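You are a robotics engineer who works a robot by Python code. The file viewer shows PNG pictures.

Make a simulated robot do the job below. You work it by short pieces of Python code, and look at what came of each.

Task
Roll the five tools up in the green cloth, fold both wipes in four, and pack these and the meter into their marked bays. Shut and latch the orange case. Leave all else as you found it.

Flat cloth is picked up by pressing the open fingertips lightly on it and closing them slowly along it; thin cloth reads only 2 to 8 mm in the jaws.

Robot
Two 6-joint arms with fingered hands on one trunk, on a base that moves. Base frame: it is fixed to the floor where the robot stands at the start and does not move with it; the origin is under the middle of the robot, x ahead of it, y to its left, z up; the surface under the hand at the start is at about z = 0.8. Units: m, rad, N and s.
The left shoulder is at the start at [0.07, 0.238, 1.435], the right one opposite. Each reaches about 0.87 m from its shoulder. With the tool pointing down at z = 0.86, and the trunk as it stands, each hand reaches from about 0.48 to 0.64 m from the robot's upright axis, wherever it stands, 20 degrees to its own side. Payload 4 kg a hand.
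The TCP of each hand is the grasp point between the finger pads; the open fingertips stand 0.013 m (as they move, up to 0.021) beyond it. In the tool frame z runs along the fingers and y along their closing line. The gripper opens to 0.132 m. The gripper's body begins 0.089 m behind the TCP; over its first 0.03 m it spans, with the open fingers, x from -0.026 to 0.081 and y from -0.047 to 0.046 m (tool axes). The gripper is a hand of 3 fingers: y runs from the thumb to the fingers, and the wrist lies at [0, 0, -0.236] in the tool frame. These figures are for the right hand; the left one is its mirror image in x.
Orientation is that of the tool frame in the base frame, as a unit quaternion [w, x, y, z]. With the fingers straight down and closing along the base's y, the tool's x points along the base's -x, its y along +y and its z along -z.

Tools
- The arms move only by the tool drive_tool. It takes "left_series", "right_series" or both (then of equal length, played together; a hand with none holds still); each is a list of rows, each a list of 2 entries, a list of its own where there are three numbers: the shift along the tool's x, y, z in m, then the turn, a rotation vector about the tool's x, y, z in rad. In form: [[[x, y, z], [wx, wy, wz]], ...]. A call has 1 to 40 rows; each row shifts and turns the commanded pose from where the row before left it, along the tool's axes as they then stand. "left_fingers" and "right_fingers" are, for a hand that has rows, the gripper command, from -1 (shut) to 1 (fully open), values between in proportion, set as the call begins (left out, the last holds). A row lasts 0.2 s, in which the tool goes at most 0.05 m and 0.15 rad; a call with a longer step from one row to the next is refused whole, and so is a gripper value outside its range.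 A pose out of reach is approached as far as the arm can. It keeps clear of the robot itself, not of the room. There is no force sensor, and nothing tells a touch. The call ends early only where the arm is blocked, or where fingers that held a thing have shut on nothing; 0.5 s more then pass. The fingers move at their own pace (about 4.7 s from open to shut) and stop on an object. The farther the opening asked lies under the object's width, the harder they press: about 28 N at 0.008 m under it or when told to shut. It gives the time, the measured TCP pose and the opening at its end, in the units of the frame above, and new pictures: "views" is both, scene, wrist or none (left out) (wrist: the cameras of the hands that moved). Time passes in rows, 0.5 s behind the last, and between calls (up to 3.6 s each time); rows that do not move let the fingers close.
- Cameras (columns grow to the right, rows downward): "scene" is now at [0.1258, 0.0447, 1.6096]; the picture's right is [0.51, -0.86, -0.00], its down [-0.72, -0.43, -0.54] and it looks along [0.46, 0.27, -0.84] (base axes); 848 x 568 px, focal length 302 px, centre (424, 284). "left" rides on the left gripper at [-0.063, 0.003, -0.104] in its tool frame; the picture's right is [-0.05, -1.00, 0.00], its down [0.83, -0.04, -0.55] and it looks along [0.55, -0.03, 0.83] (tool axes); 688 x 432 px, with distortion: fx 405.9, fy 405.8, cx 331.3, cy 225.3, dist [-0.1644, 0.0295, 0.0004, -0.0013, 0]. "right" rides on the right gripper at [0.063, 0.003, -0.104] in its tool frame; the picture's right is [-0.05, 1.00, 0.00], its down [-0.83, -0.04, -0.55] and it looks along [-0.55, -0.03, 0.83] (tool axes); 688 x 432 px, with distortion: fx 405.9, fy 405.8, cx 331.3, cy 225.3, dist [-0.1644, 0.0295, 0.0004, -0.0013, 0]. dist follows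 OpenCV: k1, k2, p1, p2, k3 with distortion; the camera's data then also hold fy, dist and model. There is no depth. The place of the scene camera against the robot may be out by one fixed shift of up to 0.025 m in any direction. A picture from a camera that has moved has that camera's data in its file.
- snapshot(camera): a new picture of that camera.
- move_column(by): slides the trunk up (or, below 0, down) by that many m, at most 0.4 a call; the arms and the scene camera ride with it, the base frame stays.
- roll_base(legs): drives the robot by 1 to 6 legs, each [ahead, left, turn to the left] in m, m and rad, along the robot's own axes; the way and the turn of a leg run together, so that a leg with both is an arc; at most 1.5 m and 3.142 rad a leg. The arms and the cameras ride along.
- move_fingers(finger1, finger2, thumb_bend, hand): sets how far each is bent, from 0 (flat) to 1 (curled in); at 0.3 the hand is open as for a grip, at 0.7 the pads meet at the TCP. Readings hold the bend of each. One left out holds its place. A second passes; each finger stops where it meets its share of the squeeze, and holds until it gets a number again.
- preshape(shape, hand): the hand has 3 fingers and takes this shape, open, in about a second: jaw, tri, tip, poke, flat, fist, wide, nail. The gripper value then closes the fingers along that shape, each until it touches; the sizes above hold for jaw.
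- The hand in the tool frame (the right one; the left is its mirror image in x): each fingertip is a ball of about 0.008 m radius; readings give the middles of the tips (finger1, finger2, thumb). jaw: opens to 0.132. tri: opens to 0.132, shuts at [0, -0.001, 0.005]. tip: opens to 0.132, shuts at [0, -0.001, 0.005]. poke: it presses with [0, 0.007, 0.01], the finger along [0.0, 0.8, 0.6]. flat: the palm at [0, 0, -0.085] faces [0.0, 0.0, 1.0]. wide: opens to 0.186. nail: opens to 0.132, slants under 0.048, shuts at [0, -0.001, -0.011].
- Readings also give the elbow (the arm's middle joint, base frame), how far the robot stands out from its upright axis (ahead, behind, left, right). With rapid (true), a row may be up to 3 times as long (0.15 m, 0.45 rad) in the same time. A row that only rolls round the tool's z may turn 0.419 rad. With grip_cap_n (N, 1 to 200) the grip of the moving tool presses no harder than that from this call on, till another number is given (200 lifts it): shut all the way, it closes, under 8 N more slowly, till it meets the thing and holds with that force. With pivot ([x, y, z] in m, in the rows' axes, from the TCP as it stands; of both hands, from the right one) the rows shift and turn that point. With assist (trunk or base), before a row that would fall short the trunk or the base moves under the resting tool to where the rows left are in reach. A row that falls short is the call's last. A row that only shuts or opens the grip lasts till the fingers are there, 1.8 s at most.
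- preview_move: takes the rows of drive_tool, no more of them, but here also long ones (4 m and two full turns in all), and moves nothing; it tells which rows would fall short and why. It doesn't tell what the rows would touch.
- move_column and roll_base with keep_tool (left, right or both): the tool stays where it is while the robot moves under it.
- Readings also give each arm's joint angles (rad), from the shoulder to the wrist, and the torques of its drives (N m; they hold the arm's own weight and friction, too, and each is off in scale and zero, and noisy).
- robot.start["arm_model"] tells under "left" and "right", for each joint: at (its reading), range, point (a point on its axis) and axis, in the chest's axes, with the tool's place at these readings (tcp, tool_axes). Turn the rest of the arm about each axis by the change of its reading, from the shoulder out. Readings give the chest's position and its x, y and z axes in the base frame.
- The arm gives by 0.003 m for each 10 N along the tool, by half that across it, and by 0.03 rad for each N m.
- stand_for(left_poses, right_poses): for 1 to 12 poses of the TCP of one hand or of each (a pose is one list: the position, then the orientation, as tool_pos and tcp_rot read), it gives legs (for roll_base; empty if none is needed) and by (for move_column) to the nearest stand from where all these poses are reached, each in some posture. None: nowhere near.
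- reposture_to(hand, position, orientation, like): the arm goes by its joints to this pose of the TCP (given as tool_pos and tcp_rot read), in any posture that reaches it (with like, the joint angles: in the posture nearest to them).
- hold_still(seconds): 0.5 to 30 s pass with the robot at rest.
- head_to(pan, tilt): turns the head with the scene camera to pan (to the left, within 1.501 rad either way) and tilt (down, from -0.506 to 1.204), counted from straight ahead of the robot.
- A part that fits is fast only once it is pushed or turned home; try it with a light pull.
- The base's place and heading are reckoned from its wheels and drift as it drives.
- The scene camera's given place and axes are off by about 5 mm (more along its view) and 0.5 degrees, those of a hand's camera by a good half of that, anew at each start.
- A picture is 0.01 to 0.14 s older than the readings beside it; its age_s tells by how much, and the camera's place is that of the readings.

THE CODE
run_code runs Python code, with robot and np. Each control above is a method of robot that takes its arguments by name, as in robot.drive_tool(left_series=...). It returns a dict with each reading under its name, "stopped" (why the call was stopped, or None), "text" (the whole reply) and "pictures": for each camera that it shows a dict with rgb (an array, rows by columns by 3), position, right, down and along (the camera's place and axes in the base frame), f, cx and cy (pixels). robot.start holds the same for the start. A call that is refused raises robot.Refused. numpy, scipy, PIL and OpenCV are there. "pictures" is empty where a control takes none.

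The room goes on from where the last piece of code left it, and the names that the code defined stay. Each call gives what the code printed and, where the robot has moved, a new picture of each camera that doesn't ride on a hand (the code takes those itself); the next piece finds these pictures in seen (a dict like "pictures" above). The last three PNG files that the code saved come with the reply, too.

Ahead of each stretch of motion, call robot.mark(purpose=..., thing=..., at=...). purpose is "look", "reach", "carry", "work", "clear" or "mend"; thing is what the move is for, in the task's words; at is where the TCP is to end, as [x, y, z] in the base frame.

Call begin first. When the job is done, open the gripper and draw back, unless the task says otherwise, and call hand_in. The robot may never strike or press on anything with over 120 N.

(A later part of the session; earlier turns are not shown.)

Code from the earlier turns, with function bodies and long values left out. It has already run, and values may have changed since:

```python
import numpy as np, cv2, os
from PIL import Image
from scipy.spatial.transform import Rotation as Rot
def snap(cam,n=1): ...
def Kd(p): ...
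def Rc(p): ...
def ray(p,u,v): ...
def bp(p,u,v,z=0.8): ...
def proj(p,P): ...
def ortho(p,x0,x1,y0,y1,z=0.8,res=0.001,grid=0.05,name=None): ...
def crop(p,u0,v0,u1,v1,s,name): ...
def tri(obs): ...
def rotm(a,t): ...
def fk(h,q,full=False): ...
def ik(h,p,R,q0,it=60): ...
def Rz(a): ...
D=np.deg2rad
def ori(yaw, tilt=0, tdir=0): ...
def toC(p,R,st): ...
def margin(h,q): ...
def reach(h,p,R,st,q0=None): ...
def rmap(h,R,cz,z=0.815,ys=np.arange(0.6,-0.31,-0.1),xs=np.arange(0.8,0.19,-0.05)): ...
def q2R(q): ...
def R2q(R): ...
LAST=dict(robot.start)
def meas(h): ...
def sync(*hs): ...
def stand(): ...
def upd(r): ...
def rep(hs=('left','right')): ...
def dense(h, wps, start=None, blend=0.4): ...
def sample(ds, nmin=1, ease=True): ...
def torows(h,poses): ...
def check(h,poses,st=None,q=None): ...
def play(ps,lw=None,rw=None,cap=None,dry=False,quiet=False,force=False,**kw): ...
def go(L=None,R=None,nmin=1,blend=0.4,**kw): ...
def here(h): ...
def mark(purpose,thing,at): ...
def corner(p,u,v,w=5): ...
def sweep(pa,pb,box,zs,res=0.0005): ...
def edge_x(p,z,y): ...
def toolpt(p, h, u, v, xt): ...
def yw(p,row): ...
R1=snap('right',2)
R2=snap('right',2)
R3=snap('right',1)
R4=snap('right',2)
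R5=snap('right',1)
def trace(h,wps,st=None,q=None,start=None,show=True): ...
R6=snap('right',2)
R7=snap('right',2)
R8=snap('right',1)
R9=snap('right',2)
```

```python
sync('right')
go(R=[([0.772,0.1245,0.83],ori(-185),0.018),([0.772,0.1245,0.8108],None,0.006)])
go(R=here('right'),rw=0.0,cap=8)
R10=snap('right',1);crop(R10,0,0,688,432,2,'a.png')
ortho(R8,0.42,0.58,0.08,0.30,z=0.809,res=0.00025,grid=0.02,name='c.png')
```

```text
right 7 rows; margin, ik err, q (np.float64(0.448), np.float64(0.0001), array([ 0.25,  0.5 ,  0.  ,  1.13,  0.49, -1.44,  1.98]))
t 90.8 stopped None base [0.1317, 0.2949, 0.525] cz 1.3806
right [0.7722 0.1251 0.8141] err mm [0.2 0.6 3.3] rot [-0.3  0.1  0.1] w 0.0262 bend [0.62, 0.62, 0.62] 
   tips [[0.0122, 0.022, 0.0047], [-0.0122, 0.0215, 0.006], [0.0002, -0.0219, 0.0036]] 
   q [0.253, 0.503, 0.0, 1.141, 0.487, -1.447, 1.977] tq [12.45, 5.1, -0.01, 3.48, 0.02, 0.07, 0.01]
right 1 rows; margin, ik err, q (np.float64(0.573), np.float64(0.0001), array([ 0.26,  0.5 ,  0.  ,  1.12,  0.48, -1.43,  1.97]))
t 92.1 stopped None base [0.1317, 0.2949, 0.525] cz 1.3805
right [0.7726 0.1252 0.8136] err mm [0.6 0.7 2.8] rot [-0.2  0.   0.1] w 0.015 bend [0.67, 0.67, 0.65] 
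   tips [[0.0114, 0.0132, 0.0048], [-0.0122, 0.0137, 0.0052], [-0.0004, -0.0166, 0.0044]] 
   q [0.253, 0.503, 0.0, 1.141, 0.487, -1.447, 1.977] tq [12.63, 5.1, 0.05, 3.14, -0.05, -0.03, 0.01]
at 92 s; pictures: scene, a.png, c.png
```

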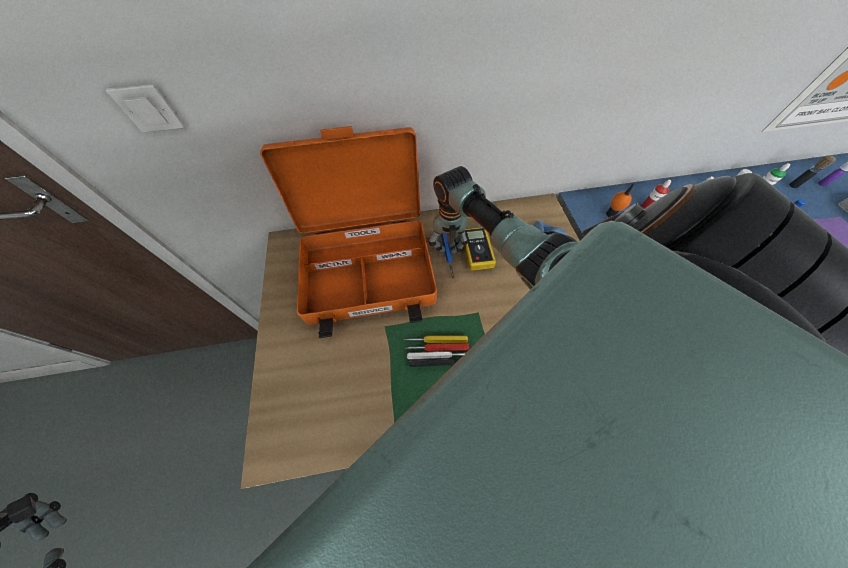

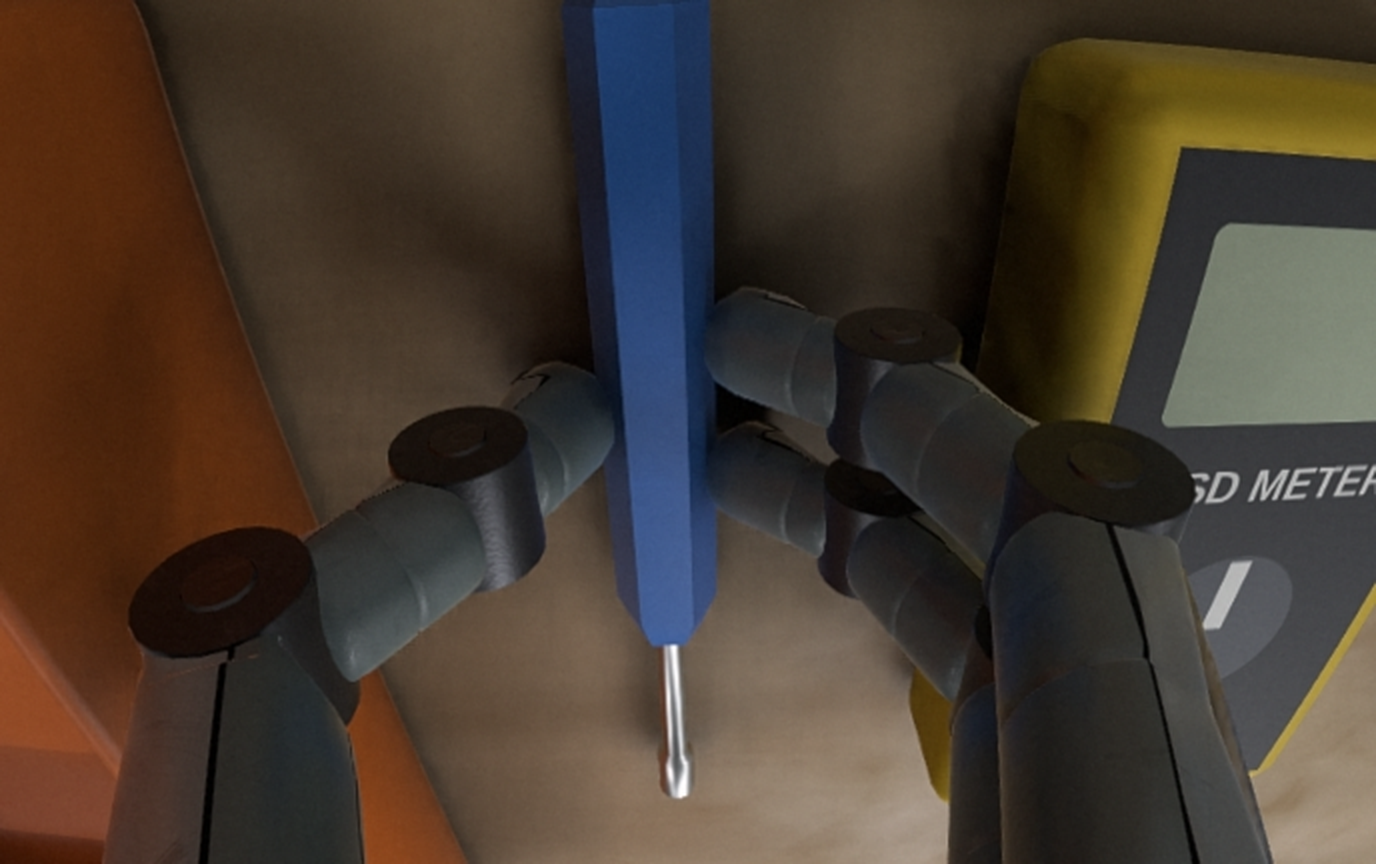

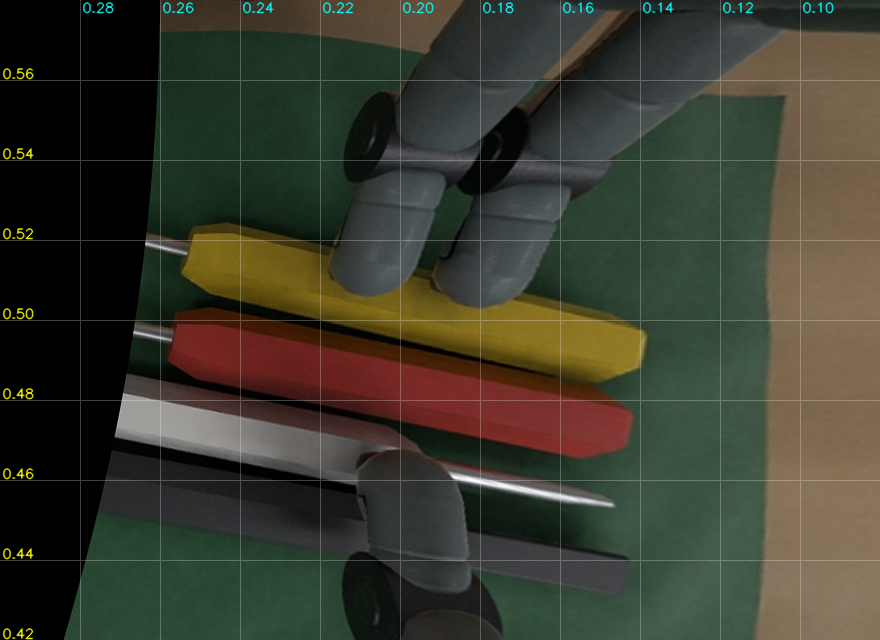

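```python
mark('carry','blue tool',[0.4775,0.243,0.83])
go(R=[([0.772,0.1245,0.832],None,0.008),([0.765,0.125,0.895],None,0.025),([0.62,0.16,0.90],ori(-150),0.04),([0.48,0.243,0.885],ori(-99.5),0.04),([0.4775,0.243,0.845],None,0.02)])
R11=snap('right',2);crop(R11,0,0,688,432,2,'a.png');ortho(R11,0.42,0.58,0.08,0.33,z=0.812,res=0.00025,grid=0.02,name='c.png')
```

```text
right 20 rows; margin, ik err, q (np.float64(0.176), np.float64(0.0002), array([-0.45, -0.1 ,  0.  ,  2.12, -0.09, -1.67,  0.64]))
t 96.5 stopped None base [0.1317, 0.2949, 0.525] cz 1.3805
right [0.4775 0.2445 0.8455] err mm [0.  1.5 0.5] rot [-0.4  0.1  0. ] w 0.0144 bend [0.67, 0.67, 0.65] 
   tips [[0.0114, 0.0132, 0.0048], [-0.0122, 0.0137, 0.0052], [-0.0004, -0.0166, 0.0044]] 
   q [-0.45, -0.112, 0.0, 2.122, -0.105, -1.672, 0.632] tq [2.61, -0.73, 0.09, 5.47, 0.04, 0.1, -0.04]
at 97 s; pictures: scene, a.png, c.png
```

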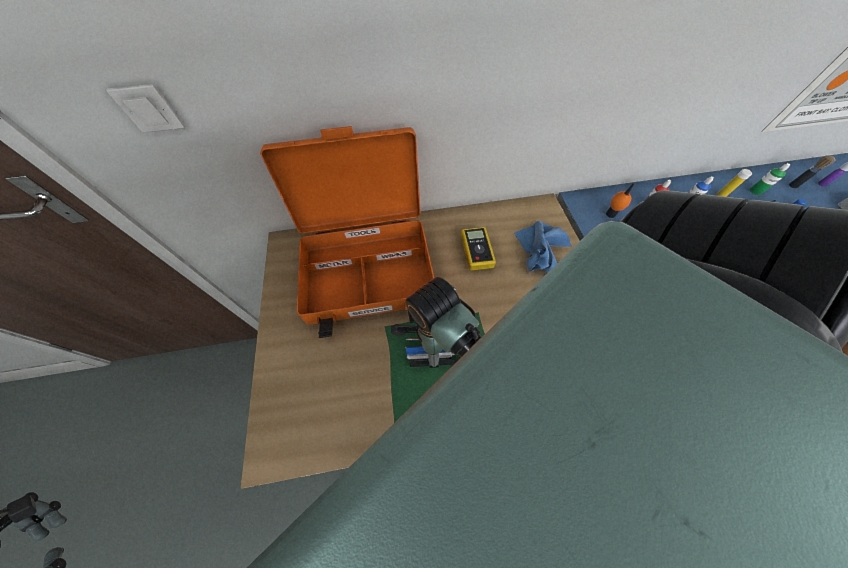

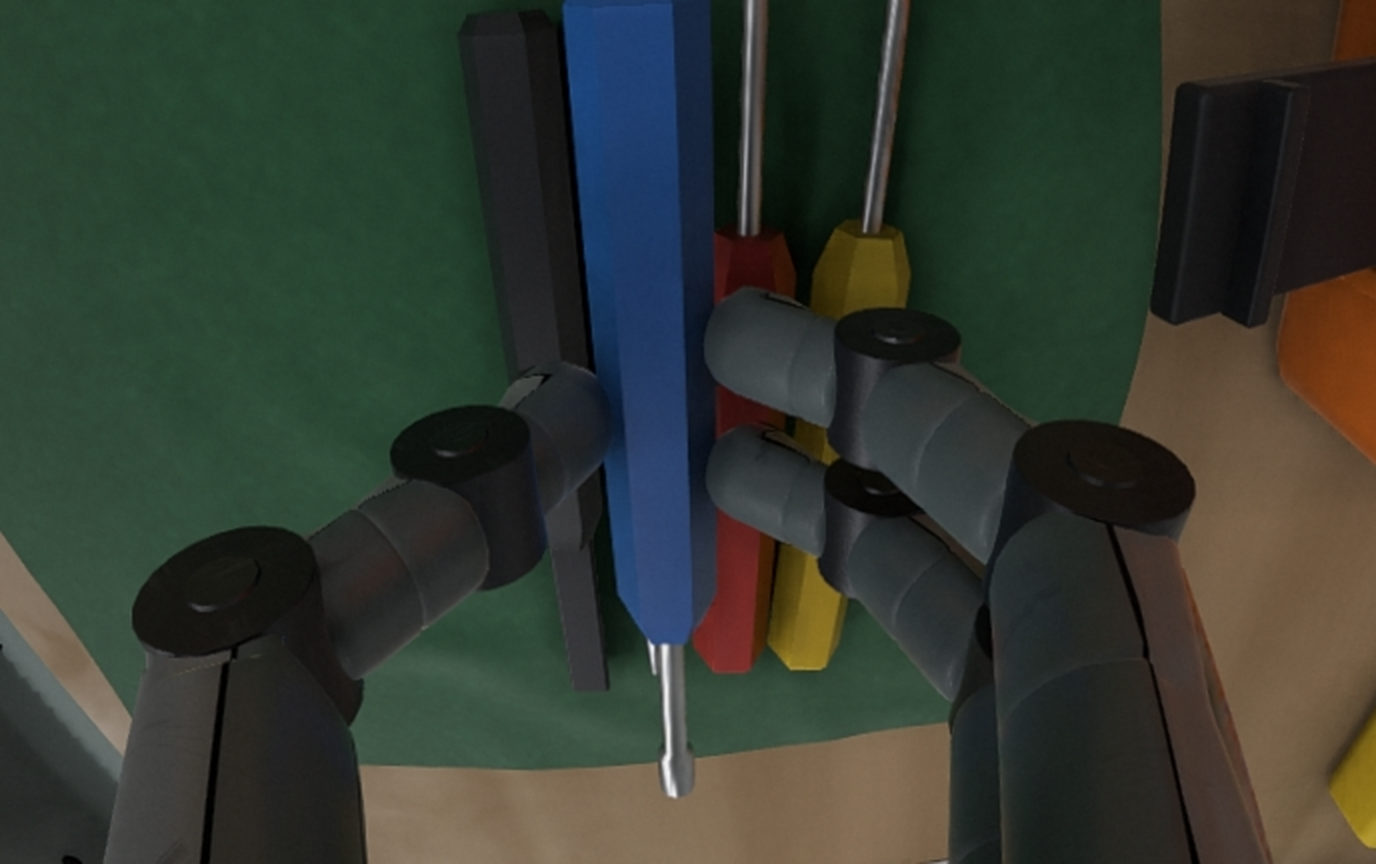

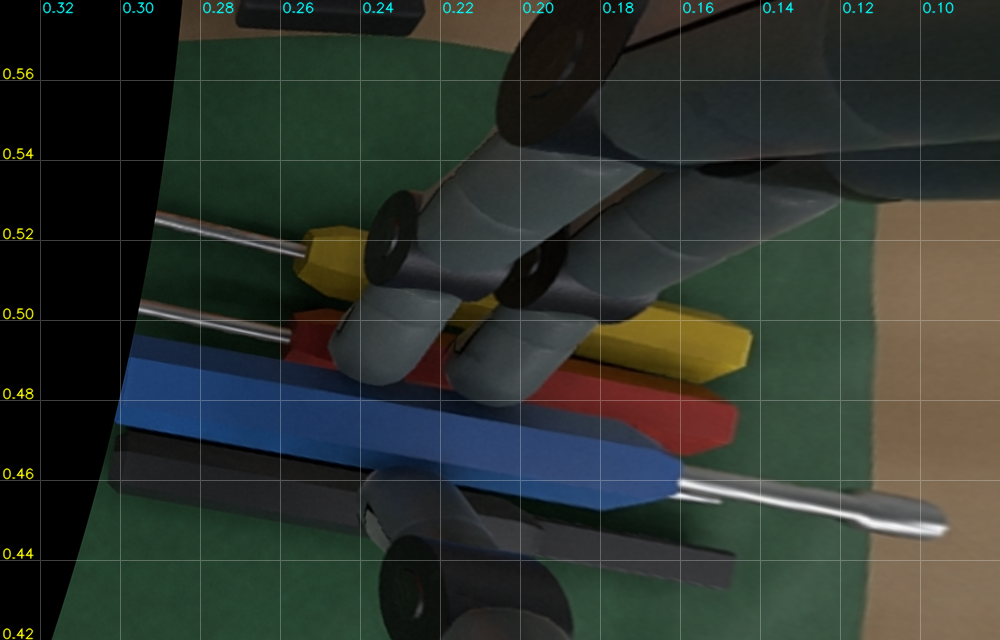

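```python
sync('right')
go(R=[([0.4748,0.2445,0.8292],None,0.006)])
mark('clear','blue tool',[0.475,0.2,0.88])
go(R=here('right'),rw=0.032,quiet=True)
R12=snap('right',2);crop(R12,0,0,688,432,2,'a.png')
```

```text
right 4 rows; margin, ik err, q (np.float64(0.287), np.float64(0.0001), array([-0.45, -0.11,  0.  ,  2.07, -0.11, -1.62,  0.64]))
t 97.6 stopped None base [0.1317, 0.2949, 0.525] cz 1.3805
right [0.4749 0.2443 0.8297] err mm [ 0.1 -0.2  0.5] rot [ 0.1 -0.1  0. ] w 0.0144 bend [0.67, 0.67, 0.65] 
   tips [[0.0114, 0.0132, 0.0048], [-0.0122, 0.0137, 0.0052], [-0.0004, -0.0166, 0.0044]] 
   q [-0.457, -0.11, 0.0, 2.077, -0.103, -1.618, 0.637] tq [1.09, -0.94, 0.17, 5.44, 0.09, 0.12, -0.03]
at 99 s; pictures: scene, a.png
```

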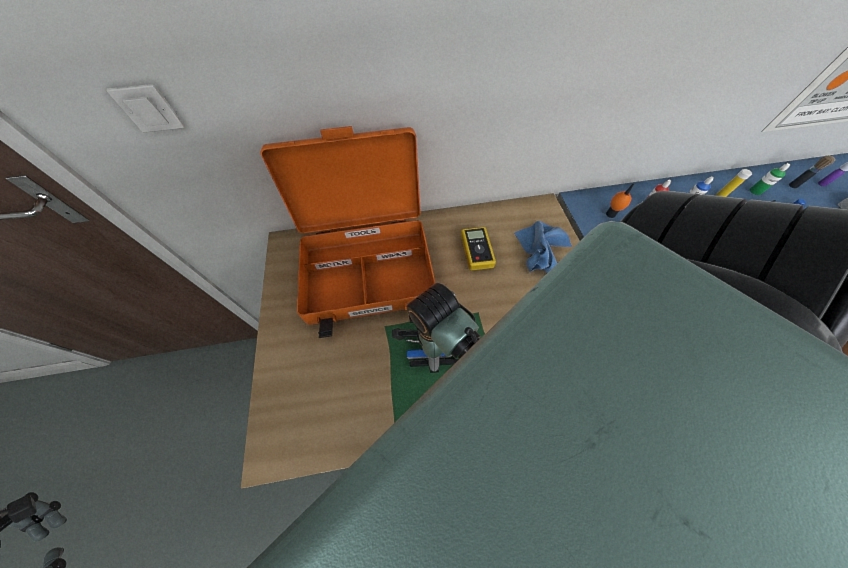

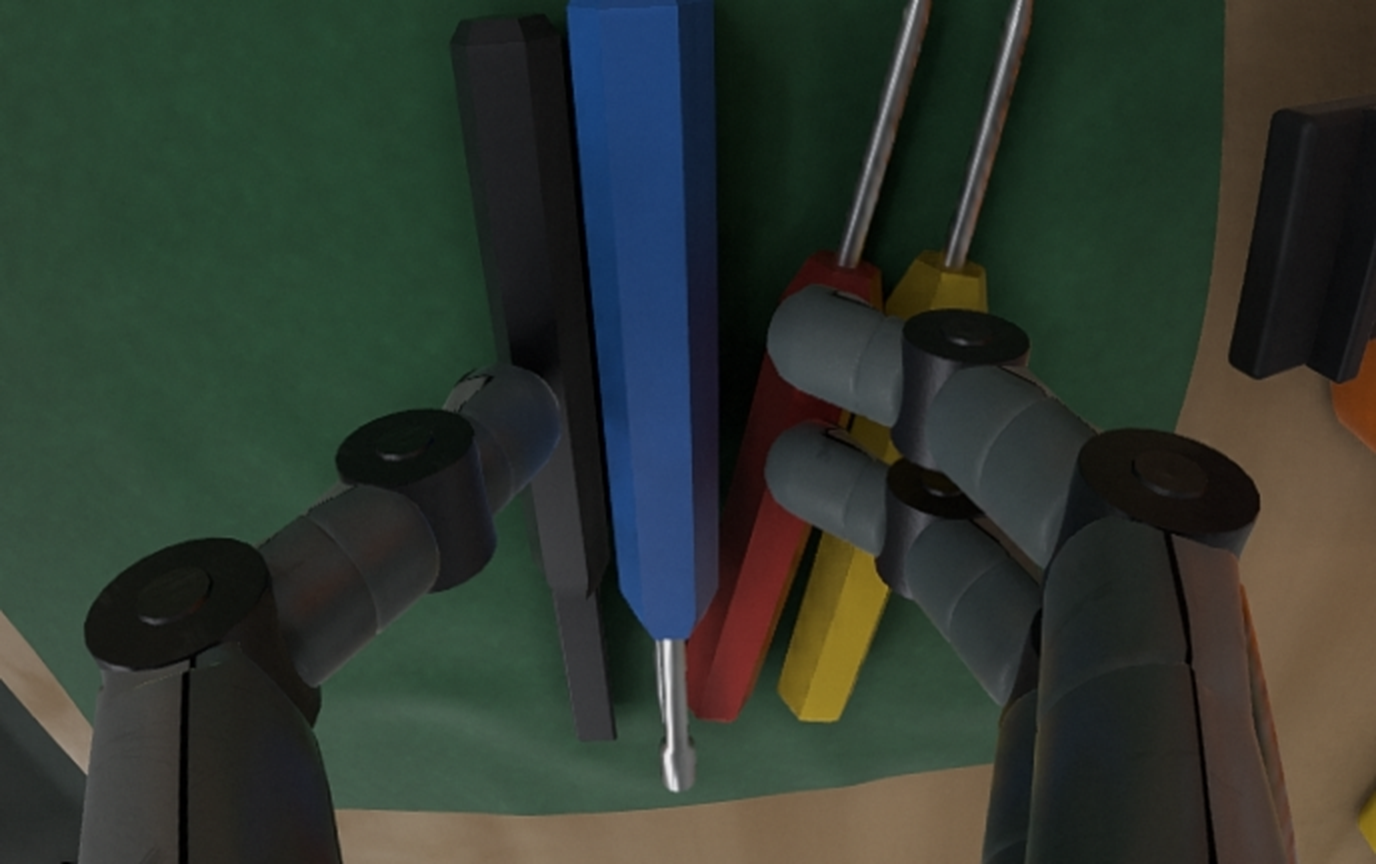

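```python
ortho(R12,0.42,0.60,0.08,0.33,z=0.809,res=0.00025,grid=0.02,name='c.png')
for nm,(u,v) in dict(yneck=(957,266),yshaft=(1022,0),ybutt=(822,712),rneck=(849,266),rbutt=(715,712),bbutt=(503,40),btip=(596,740),yvert=(988,300)).items(): print(nm,bp(R12,u/2,v/2,0.809).round(4))
```

```text
yneck [0.5261 0.2501 0.809 ]
yshaft [0.5383 0.29   0.809 ]
ybutt [0.4922 0.1414 0.809 ]
rneck [0.5083 0.2536 0.809 ]
rbutt [0.4668 0.1477 0.809 ]
bbutt [0.4639 0.2989 0.809 ]
btip [0.4358 0.143  0.809 ]
yvert [0.5313 0.2429 0.809 ]
at 99 s; pictures: c.png
```

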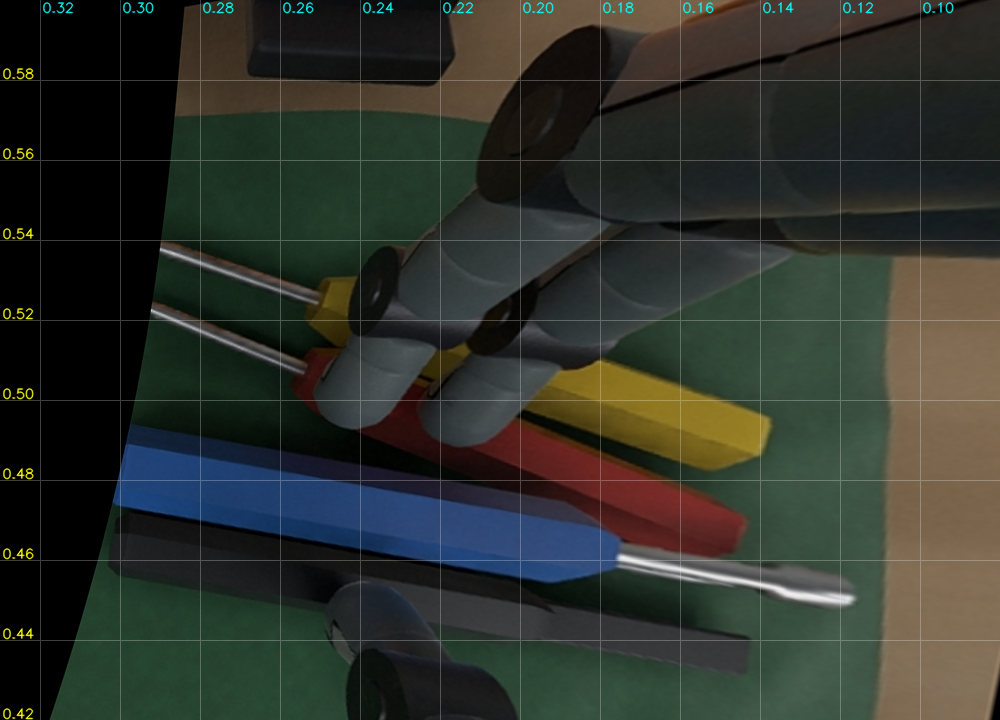

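```python
from scipy.optimize import least_squares
def adj(p,x):
    # x: shift (3) and turn (3) in the camera's own axes
    R=Rc(p).T; q=dict(p); q['position']=np.array(p['position'])+R@x[:3]; R2=R@Rot.from_rotvec(x[3:]).as_matrix()
    q['right'],q['down'],q['along']=R2[:,0],R2[:,1],R2[:,2]; return q
F=[([(R5,1047,821),(R8,1020,751),(R9,815,816)],0.801),
   ([(R1,413,254),(R9,683,487)],0.8078),([(R1,386,95),(R9,687,636)],0.8085),
   ([(R2,695,541),(R3,668,708)],0.809),([(R2,704,681),(R3,674,844)],0.807),
   ([(R2,502,264),(R3,412,352)],None),
   ([(R1,160,446),(R2,1400,197),(R9,1208,285)][0:3:2],None),([(R1,184,507),(R9,1240,140)],None),
   ([(R4,592,694),(R5,580,798),(R7,503,669)],None)]
def res(x):
    out=list(x[:3]/0.003)+list(x[3:6]/0.005)
    for obs,z in F:
        ob=[(adj(p,x),u/2-.25,v/2-.25) for p,u,v in obs];P,e=tri(ob)
        for p,u,v in ob: out+=list((proj(p,P)-[u,v])/1.5)
        if z: out.append((P[2]-z)/0.002)
    return np.array(out)
s=least_squares(res,np.zeros(6),loss='soft_l1',x_scale=0.003);print(s.x.round(4),(res(np.zeros(6))**2).sum(),(res(s.x)**2).sum())
for obs,z in F: print(tri([(adj(p,s.x),u/2-.25,v/2-.25) for p,u,v in obs]))
p,R=meas('right'); im=cv2.resize(R12['rgb'],None,fx=2,fy=2,interpolation=cv2.INTER_CUBIC)
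for cam,col in((R12,(255,0,0)),(adj(R12,s.x),(0,255,0))):
  for t in LAST['right_fingertips']:
    P=p+R@np.array(t);uv=proj(cam,P);d=np.linalg.norm(P-cam['position']);cv2.circle(im,(int(uv[0]*2+.5),int(uv[1]*2+.5)),int(2*406*0.008/d),col,1)
Image.fromarray(im[200:650,300:1100]).save('a.png')
```

```text
[ 0.0003 -0.0033  0.      0.0008 -0.0026 -0.0027] 44.251918050544674 7.240514300214171
(array([0.56004141, 0.09769952, 0.800926  ]), [array([ 0.2, -0.5]), array([-0.1,  0.1]), array([0.2, 0.3])])
(array([0.72365027, 0.12794746, 0.80808561]), [array([-0.1, -0. ]), array([-0.2, -0.1])])
(array([0.67237838, 0.13296514, 0.80858367]), [array([0.1, 0. ]), array([-0.,  0.])])
(array([ 0.85302125, -0.06046422,  0.81046144]), [array([-1., -0.]), array([1.3, 0.1])])
(array([ 0.90496173, -0.06162399,  0.80595656]), [array([-1.3, -0. ]), array([1.6, 0.1])])
(array([ 0.79018322, -0.09248677,  0.79991816]), [array([-0.1, -0.1]), array([0.1, 0.2])])
(array([0.77348209, 0.01940923, 0.82935174]), [array([-0.5,  0.2]), array([-1. , -0.3])])
(array([0.80140312, 0.01696081, 0.82911254]), [array([ 0.5, -0.1]), array([0.9, 0.2])])
(array([0.44186115, 0.14797784, 0.80904308]), [array([-0. ,  0.1]), array([-0.1,  0.1]), array([ 0.2, -0.2])])
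at 99 s; pictures: a.png
```

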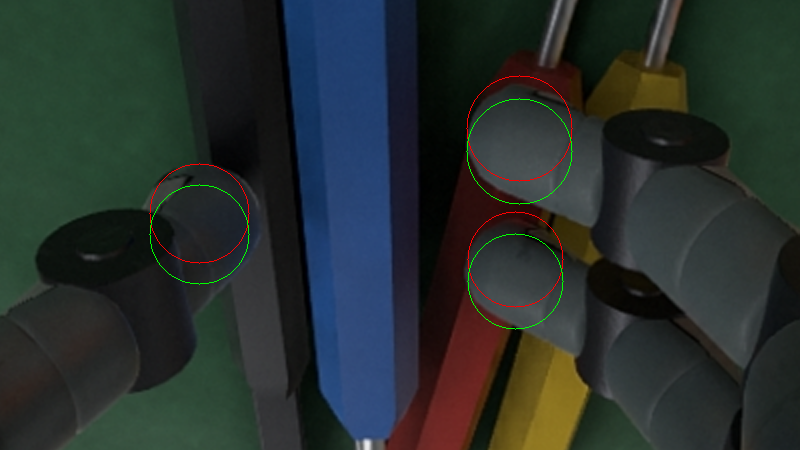

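```python
XR=s.x.copy()
_snap=snap
def snap(cam,n=1):
    p=_snap(cam,n); return adj(p,XR) if cam=='right' else p
mark('mend','five tools',[0.467,0.227,0.817])
go(R=[([0.476,0.243,0.845],None,0.01)],quiet=True)
go(R=[([0.483,0.232,0.85],ori(-97),0.003),([0.487,0.226,0.842],ori(-96),0.002)],rw=0.099,nmin=10,quiet=True)
go(R=[([0.487,0.226,0.8172],None,0.01)])
R13=snap('right',1);crop(R13,0,0,688,432,2,'a.png')
```

```text
right 4 rows; margin, ik err, q (np.float64(0.357), np.float64(0.0001), array([-0.45,  0.  ,  0.  ,  2.03,  0.  , -1.59,  0.63]))
t 104.0 stopped None base [0.1317, 0.2949, 0.525] cz 1.3805
right [0.4875 0.2255 0.8169] err mm [ 0.5 -0.5 -0.3] rot [ 0.1  0.1 -0. ] w 0.0976 bend [0.4, 0.4, 0.41] 
   tips [[0.0121, 0.0571, 0.0048], [-0.0121, 0.0571, 0.0047], [-0.0003, -0.0575, 0.0046]] 
   q [-0.45, 0.014, 0.0, 2.035, 0.016, -1.585, 0.635] tq [2.36, 0.3, -0.01, 5.58, 0.1, 0.08, -0.03]
at 104 s; pictures: scene, a.png
```

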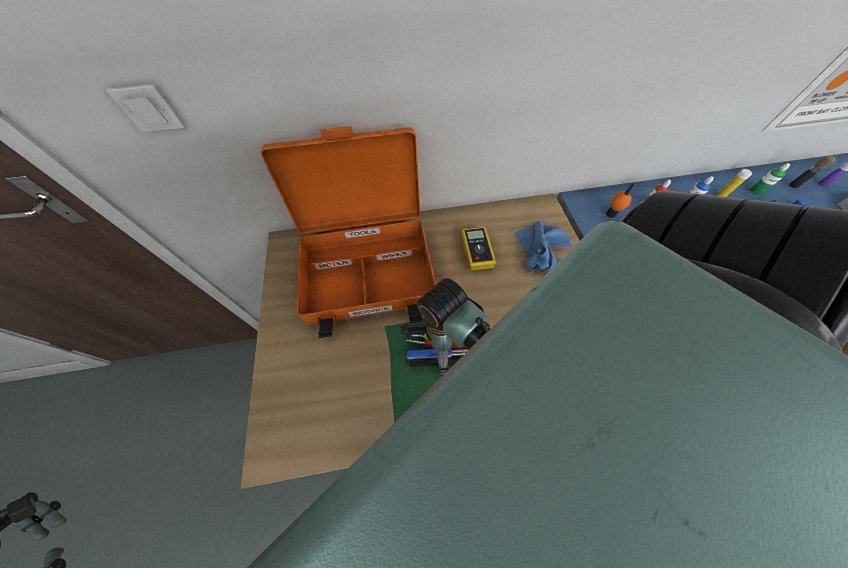

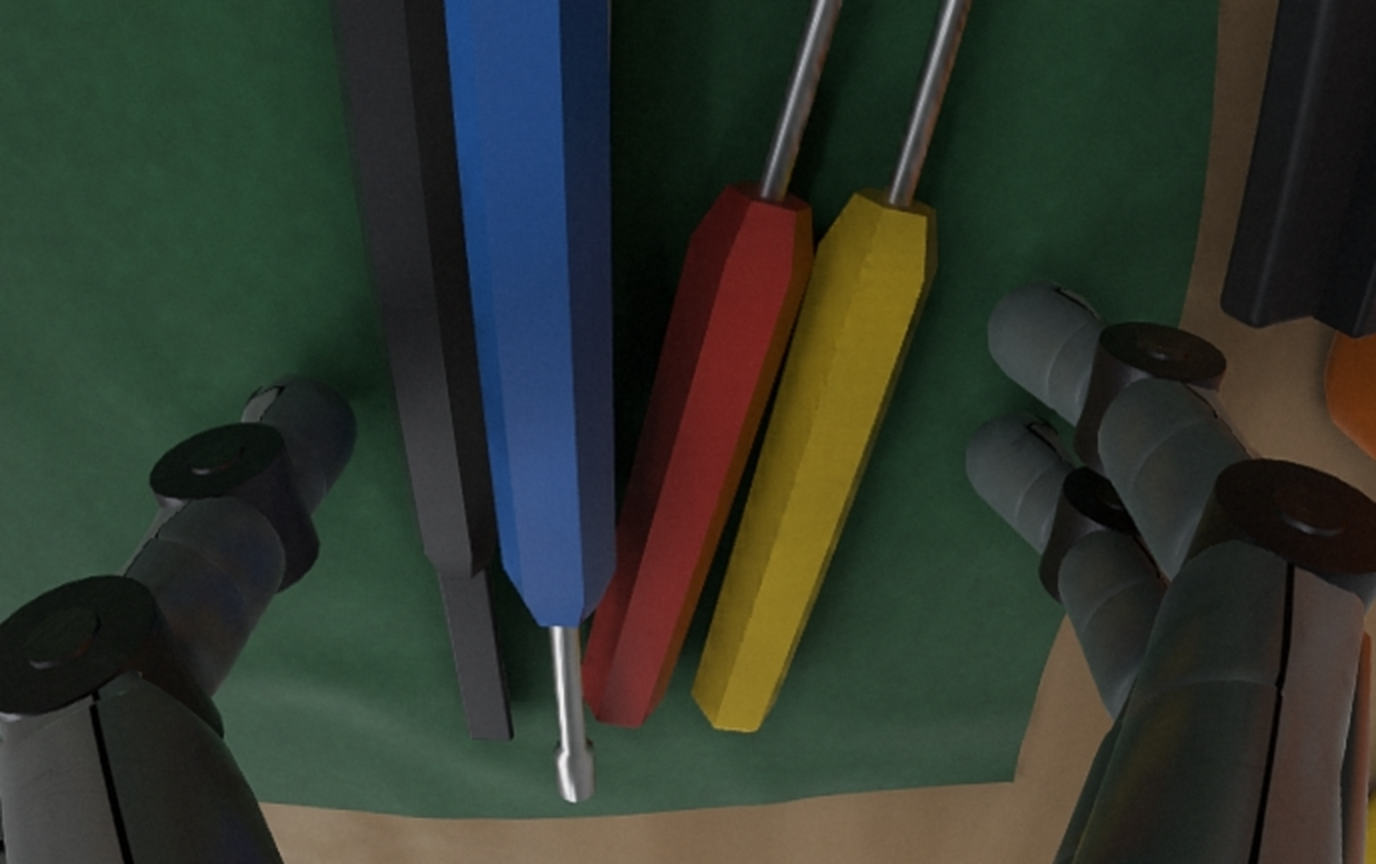

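```python
go(R=[([0.4725,0.227,0.8168],ori(-95),0.003)],rw=0.064,cap=12)
R14=snap('right',1);crop(R14,0,0,688,432,2,'a.png')
```

```text
right 6 rows; margin, ik err, q (np.float64(0.365), np.float64(0.0), array([-0.49, -0.04,  0.  ,  2.05, -0.03, -1.57,  0.6 ]))
t 105.7 stopped None base [0.1317, 0.2949, 0.525] cz 1.3805
right [0.4729 0.2265 0.8164] err mm [ 0.4 -0.5 -0.4] rot [ 0.5 -0.   0.1] w 0.064 bend [0.51, 0.5, 0.5] 
   tips [[0.0121, 0.038, 0.006], [-0.0119, 0.0406, 0.0056], [-0.0004, -0.0406, 0.0044]] 
   q [-0.494, -0.021, 0.0, 2.059, -0.01, -1.56, 0.602] tq [1.02, 0.03, -0.15, 5.22, 0.04, 0.0, -0.05]
at 106 s; pictures: scene, a.png
```

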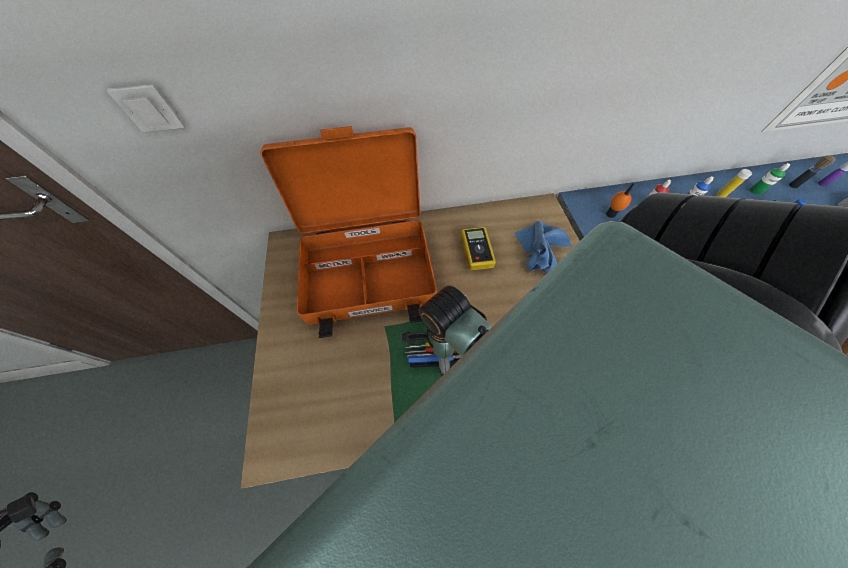

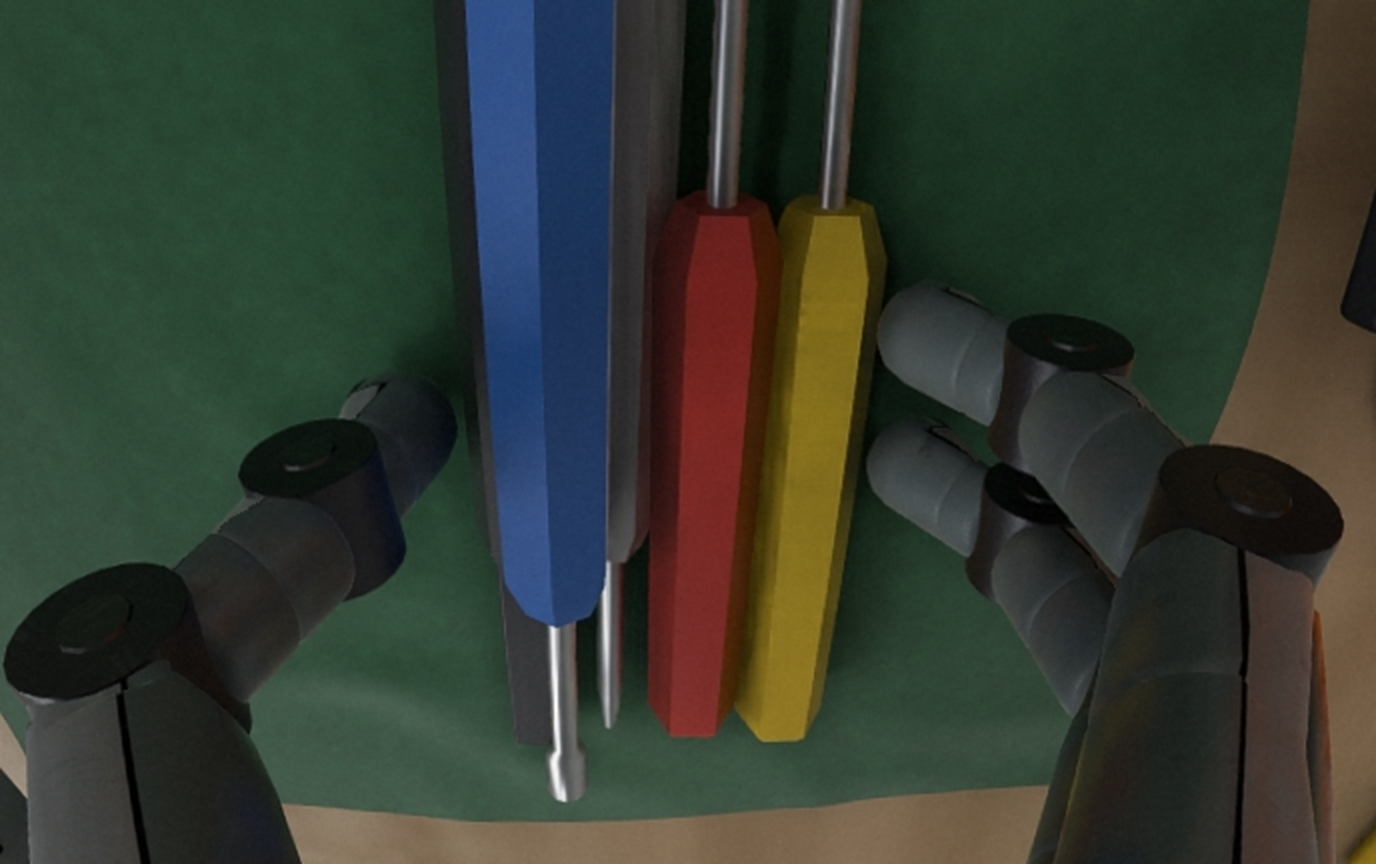

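```python
go(R=[([0.4675,0.2275,0.8165],ori(-95),0.0015)],rw=0.048,cap=14)
R15=snap('right',1);crop(R15,0,0,688,432,2,'a.png')
```

```text
right 5 rows; margin, ik err, q (np.float64(0.35), np.float64(0.0001), array([-0.5 , -0.05,  0.  ,  2.06, -0.05, -1.56,  0.59]))
t 108.1 stopped None base [0.1317, 0.2949, 0.525] cz 1.3805
right [0.468  0.2272 0.8164] err mm [ 0.5 -0.3 -0.1] rot [ 0.5 -0.   0.1] w 0.0493 bend [0.55, 0.55, 0.55] 
   tips [[0.0128, 0.032, 0.0052], [-0.0127, 0.033, 0.0056], [0.0002, -0.0334, 0.0038]] 
   q [-0.506, -0.038, 0.0, 2.066, -0.026, -1.555, 0.593] tq [-0.26, -0.48, -0.09, 5.4, 0.11, -0.07, -0.11]
at 108 s; pictures: scene, a.png
```

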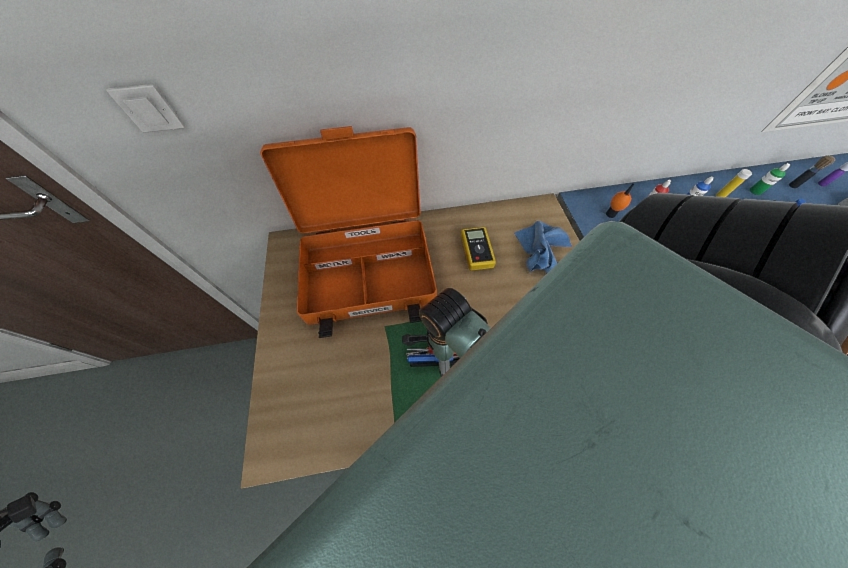

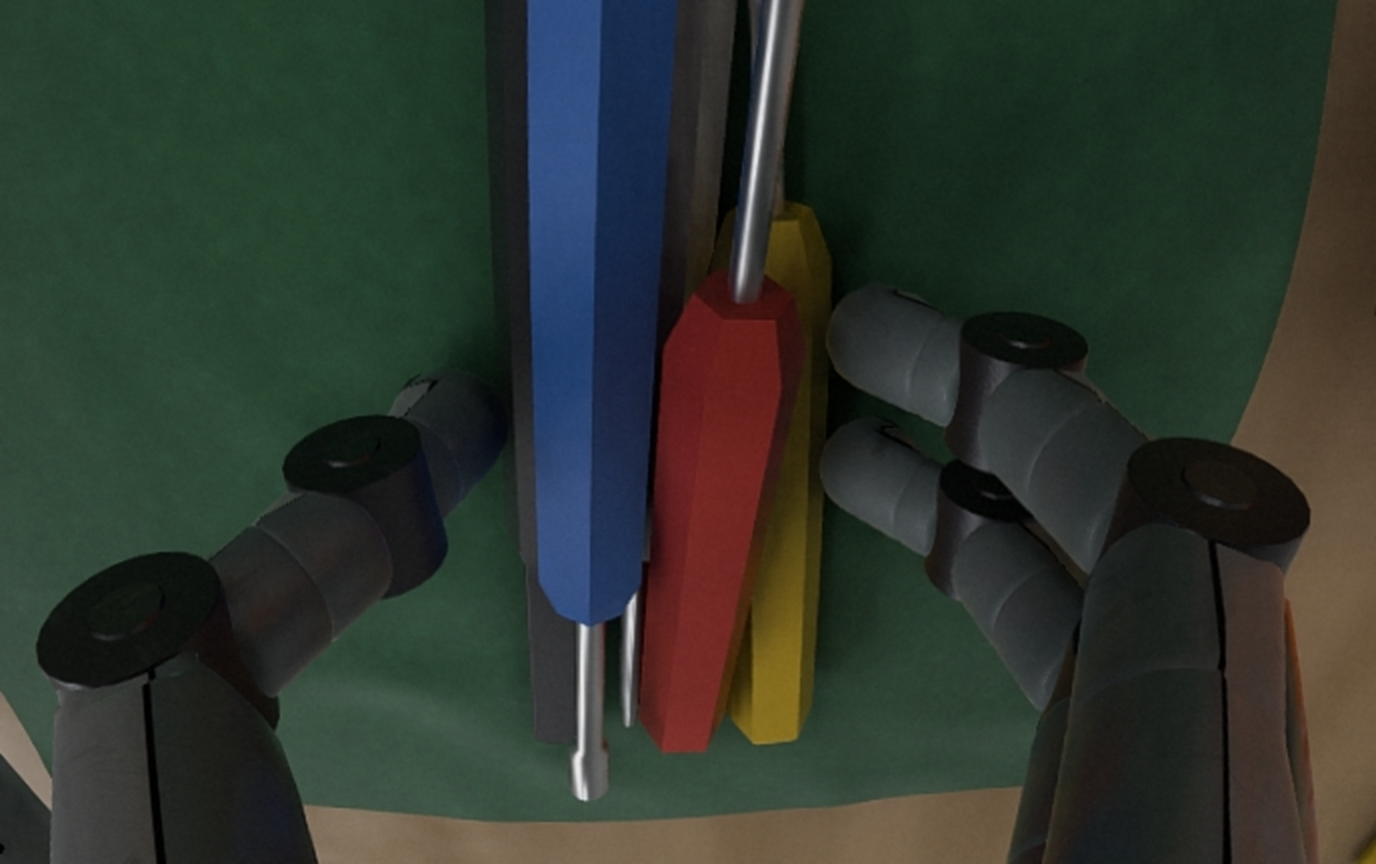

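```python
mark('clear','five tools',[0.468,0.22,0.9])
go(R=here('right'),rw=0.064,quiet=True)
R16=snap('right',1);crop(R16,0,0,688,432,2,'a.png')
go(R=[([0.468,0.227,0.86],None,0.02),([0.53,0.25,0.895],ori(-70),0.035)],quiet=True)
def legto(x,y,thd):
    x0,y0,t0=LAST['robot x, y, heading']; th=D(thd)-t0; d=Rz(-t0)[:2,:2]@[x-x0,y-y0]
    if abs(th)>1e-4: d=np.linalg.solve(np.array([[np.sin(th),-(1-np.cos(th))],[1-np.cos(th),np.sin(th)]])/th,d)
    return [float(d[0]),float(d[1]),float(th)]
for bx in(-0.03,-0.015,0.0):
  for cz in(1.38,1.40,1.42):
    st=(bx,0.222+(0.48-bx)*0.07,D(-4),cz);o=[]
    for h,p in(('left',[0.553,0.325,0.813]),('right',[0.538,0.112,0.813]),('left',[0.322,0.345,0.813]),('right',[0.306,0.13,0.813]),('left',[0.40,0.338,0.93]),('right',[0.385,0.124,0.93])):
        q,e=reach(h,p,ori(-94),st,np.array([0.3,0,0,1.5,0,-1.5,0]));o.append((round(float(margin(h,q)),2),round(float(e),3),round(float(q[3]),2)))
    print(bx,cz,o)
```

```text
-0.03 1.38 [(0.18, 0.0, 0.66), (0.17, 0.0, 0.65), (0.0, 0.028, 1.77), (0.0, 0.047, 1.76), (0.0, 0.054, 1.84), (0.0, 0.069, 1.83)]
-0.03 1.4 [(0.19, 0.0, 0.48), (0.18, 0.0, 0.47), (0.0, 0.009, 1.7), (0.0, 0.027, 1.69), (0.0, 0.039, 1.79), (0.0, 0.054, 1.79)]
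-0.03 1.42 [(0.2, 0.005, 0.27), (0.05, 0.005, 0.09), (0.01, 0.0, 1.63), (0.0, 0.007, 1.62), (0.0, 0.025, 1.74), (0.0, 0.039, 1.74)]
-0.015 1.38 [(0.17, 0.0, 0.8), (0.16, 0.0, 0.8), (0.0, 0.04, 1.81), (0.0, 0.06, 1.8), (0.0, 0.072, 1.9), (0.0, 0.089, 1.89)]
-0.015 1.4 [(0.18, 0.0, 0.68), (0.17, 0.0, 0.67), (0.0, 0.02, 1.74), (0.0, 0.038, 1.73), (0.0, 0.056, 1.85), (0.0, 0.072, 1.84)]
-0.015 1.42 [(0.19, 0.0, 0.49), (0.18, 0.0, 0.48), (0.0, 0.001, 1.67), (0.0, 0.018, 1.66), (0.0, 0.04, 1.8), (0.0, 0.055, 1.79)]
0.0 1.38 [(0.16, 0.0, 0.92), (0.15, 0.0, 0.91), (0.0, 0.052, 1.85), (0.0, 0.072, 1.85), (0.0, 0.093, 1.95), (0.0, 0.11, 1.95)]
0.0 1.4 [(0.17, 0.0, 0.81), (0.16, 0.0, 0.81), (0.0, 0.031, 1.78), (0.0, 0.05, 1.77), (0.0, 0.074, 1.9), (0.0, 0.091, 1.9)]
0.0 1.42 [(0.18, 0.0, 0.68), (0.17, 0.0, 0.67), (0.0, 0.011, 1.71), (0.0, 0.028, 1.7), (0.0, 0.057, 1.85), (0.0, 0.072, 1.84)]
at 111 s; pictures: scene, a.png
```

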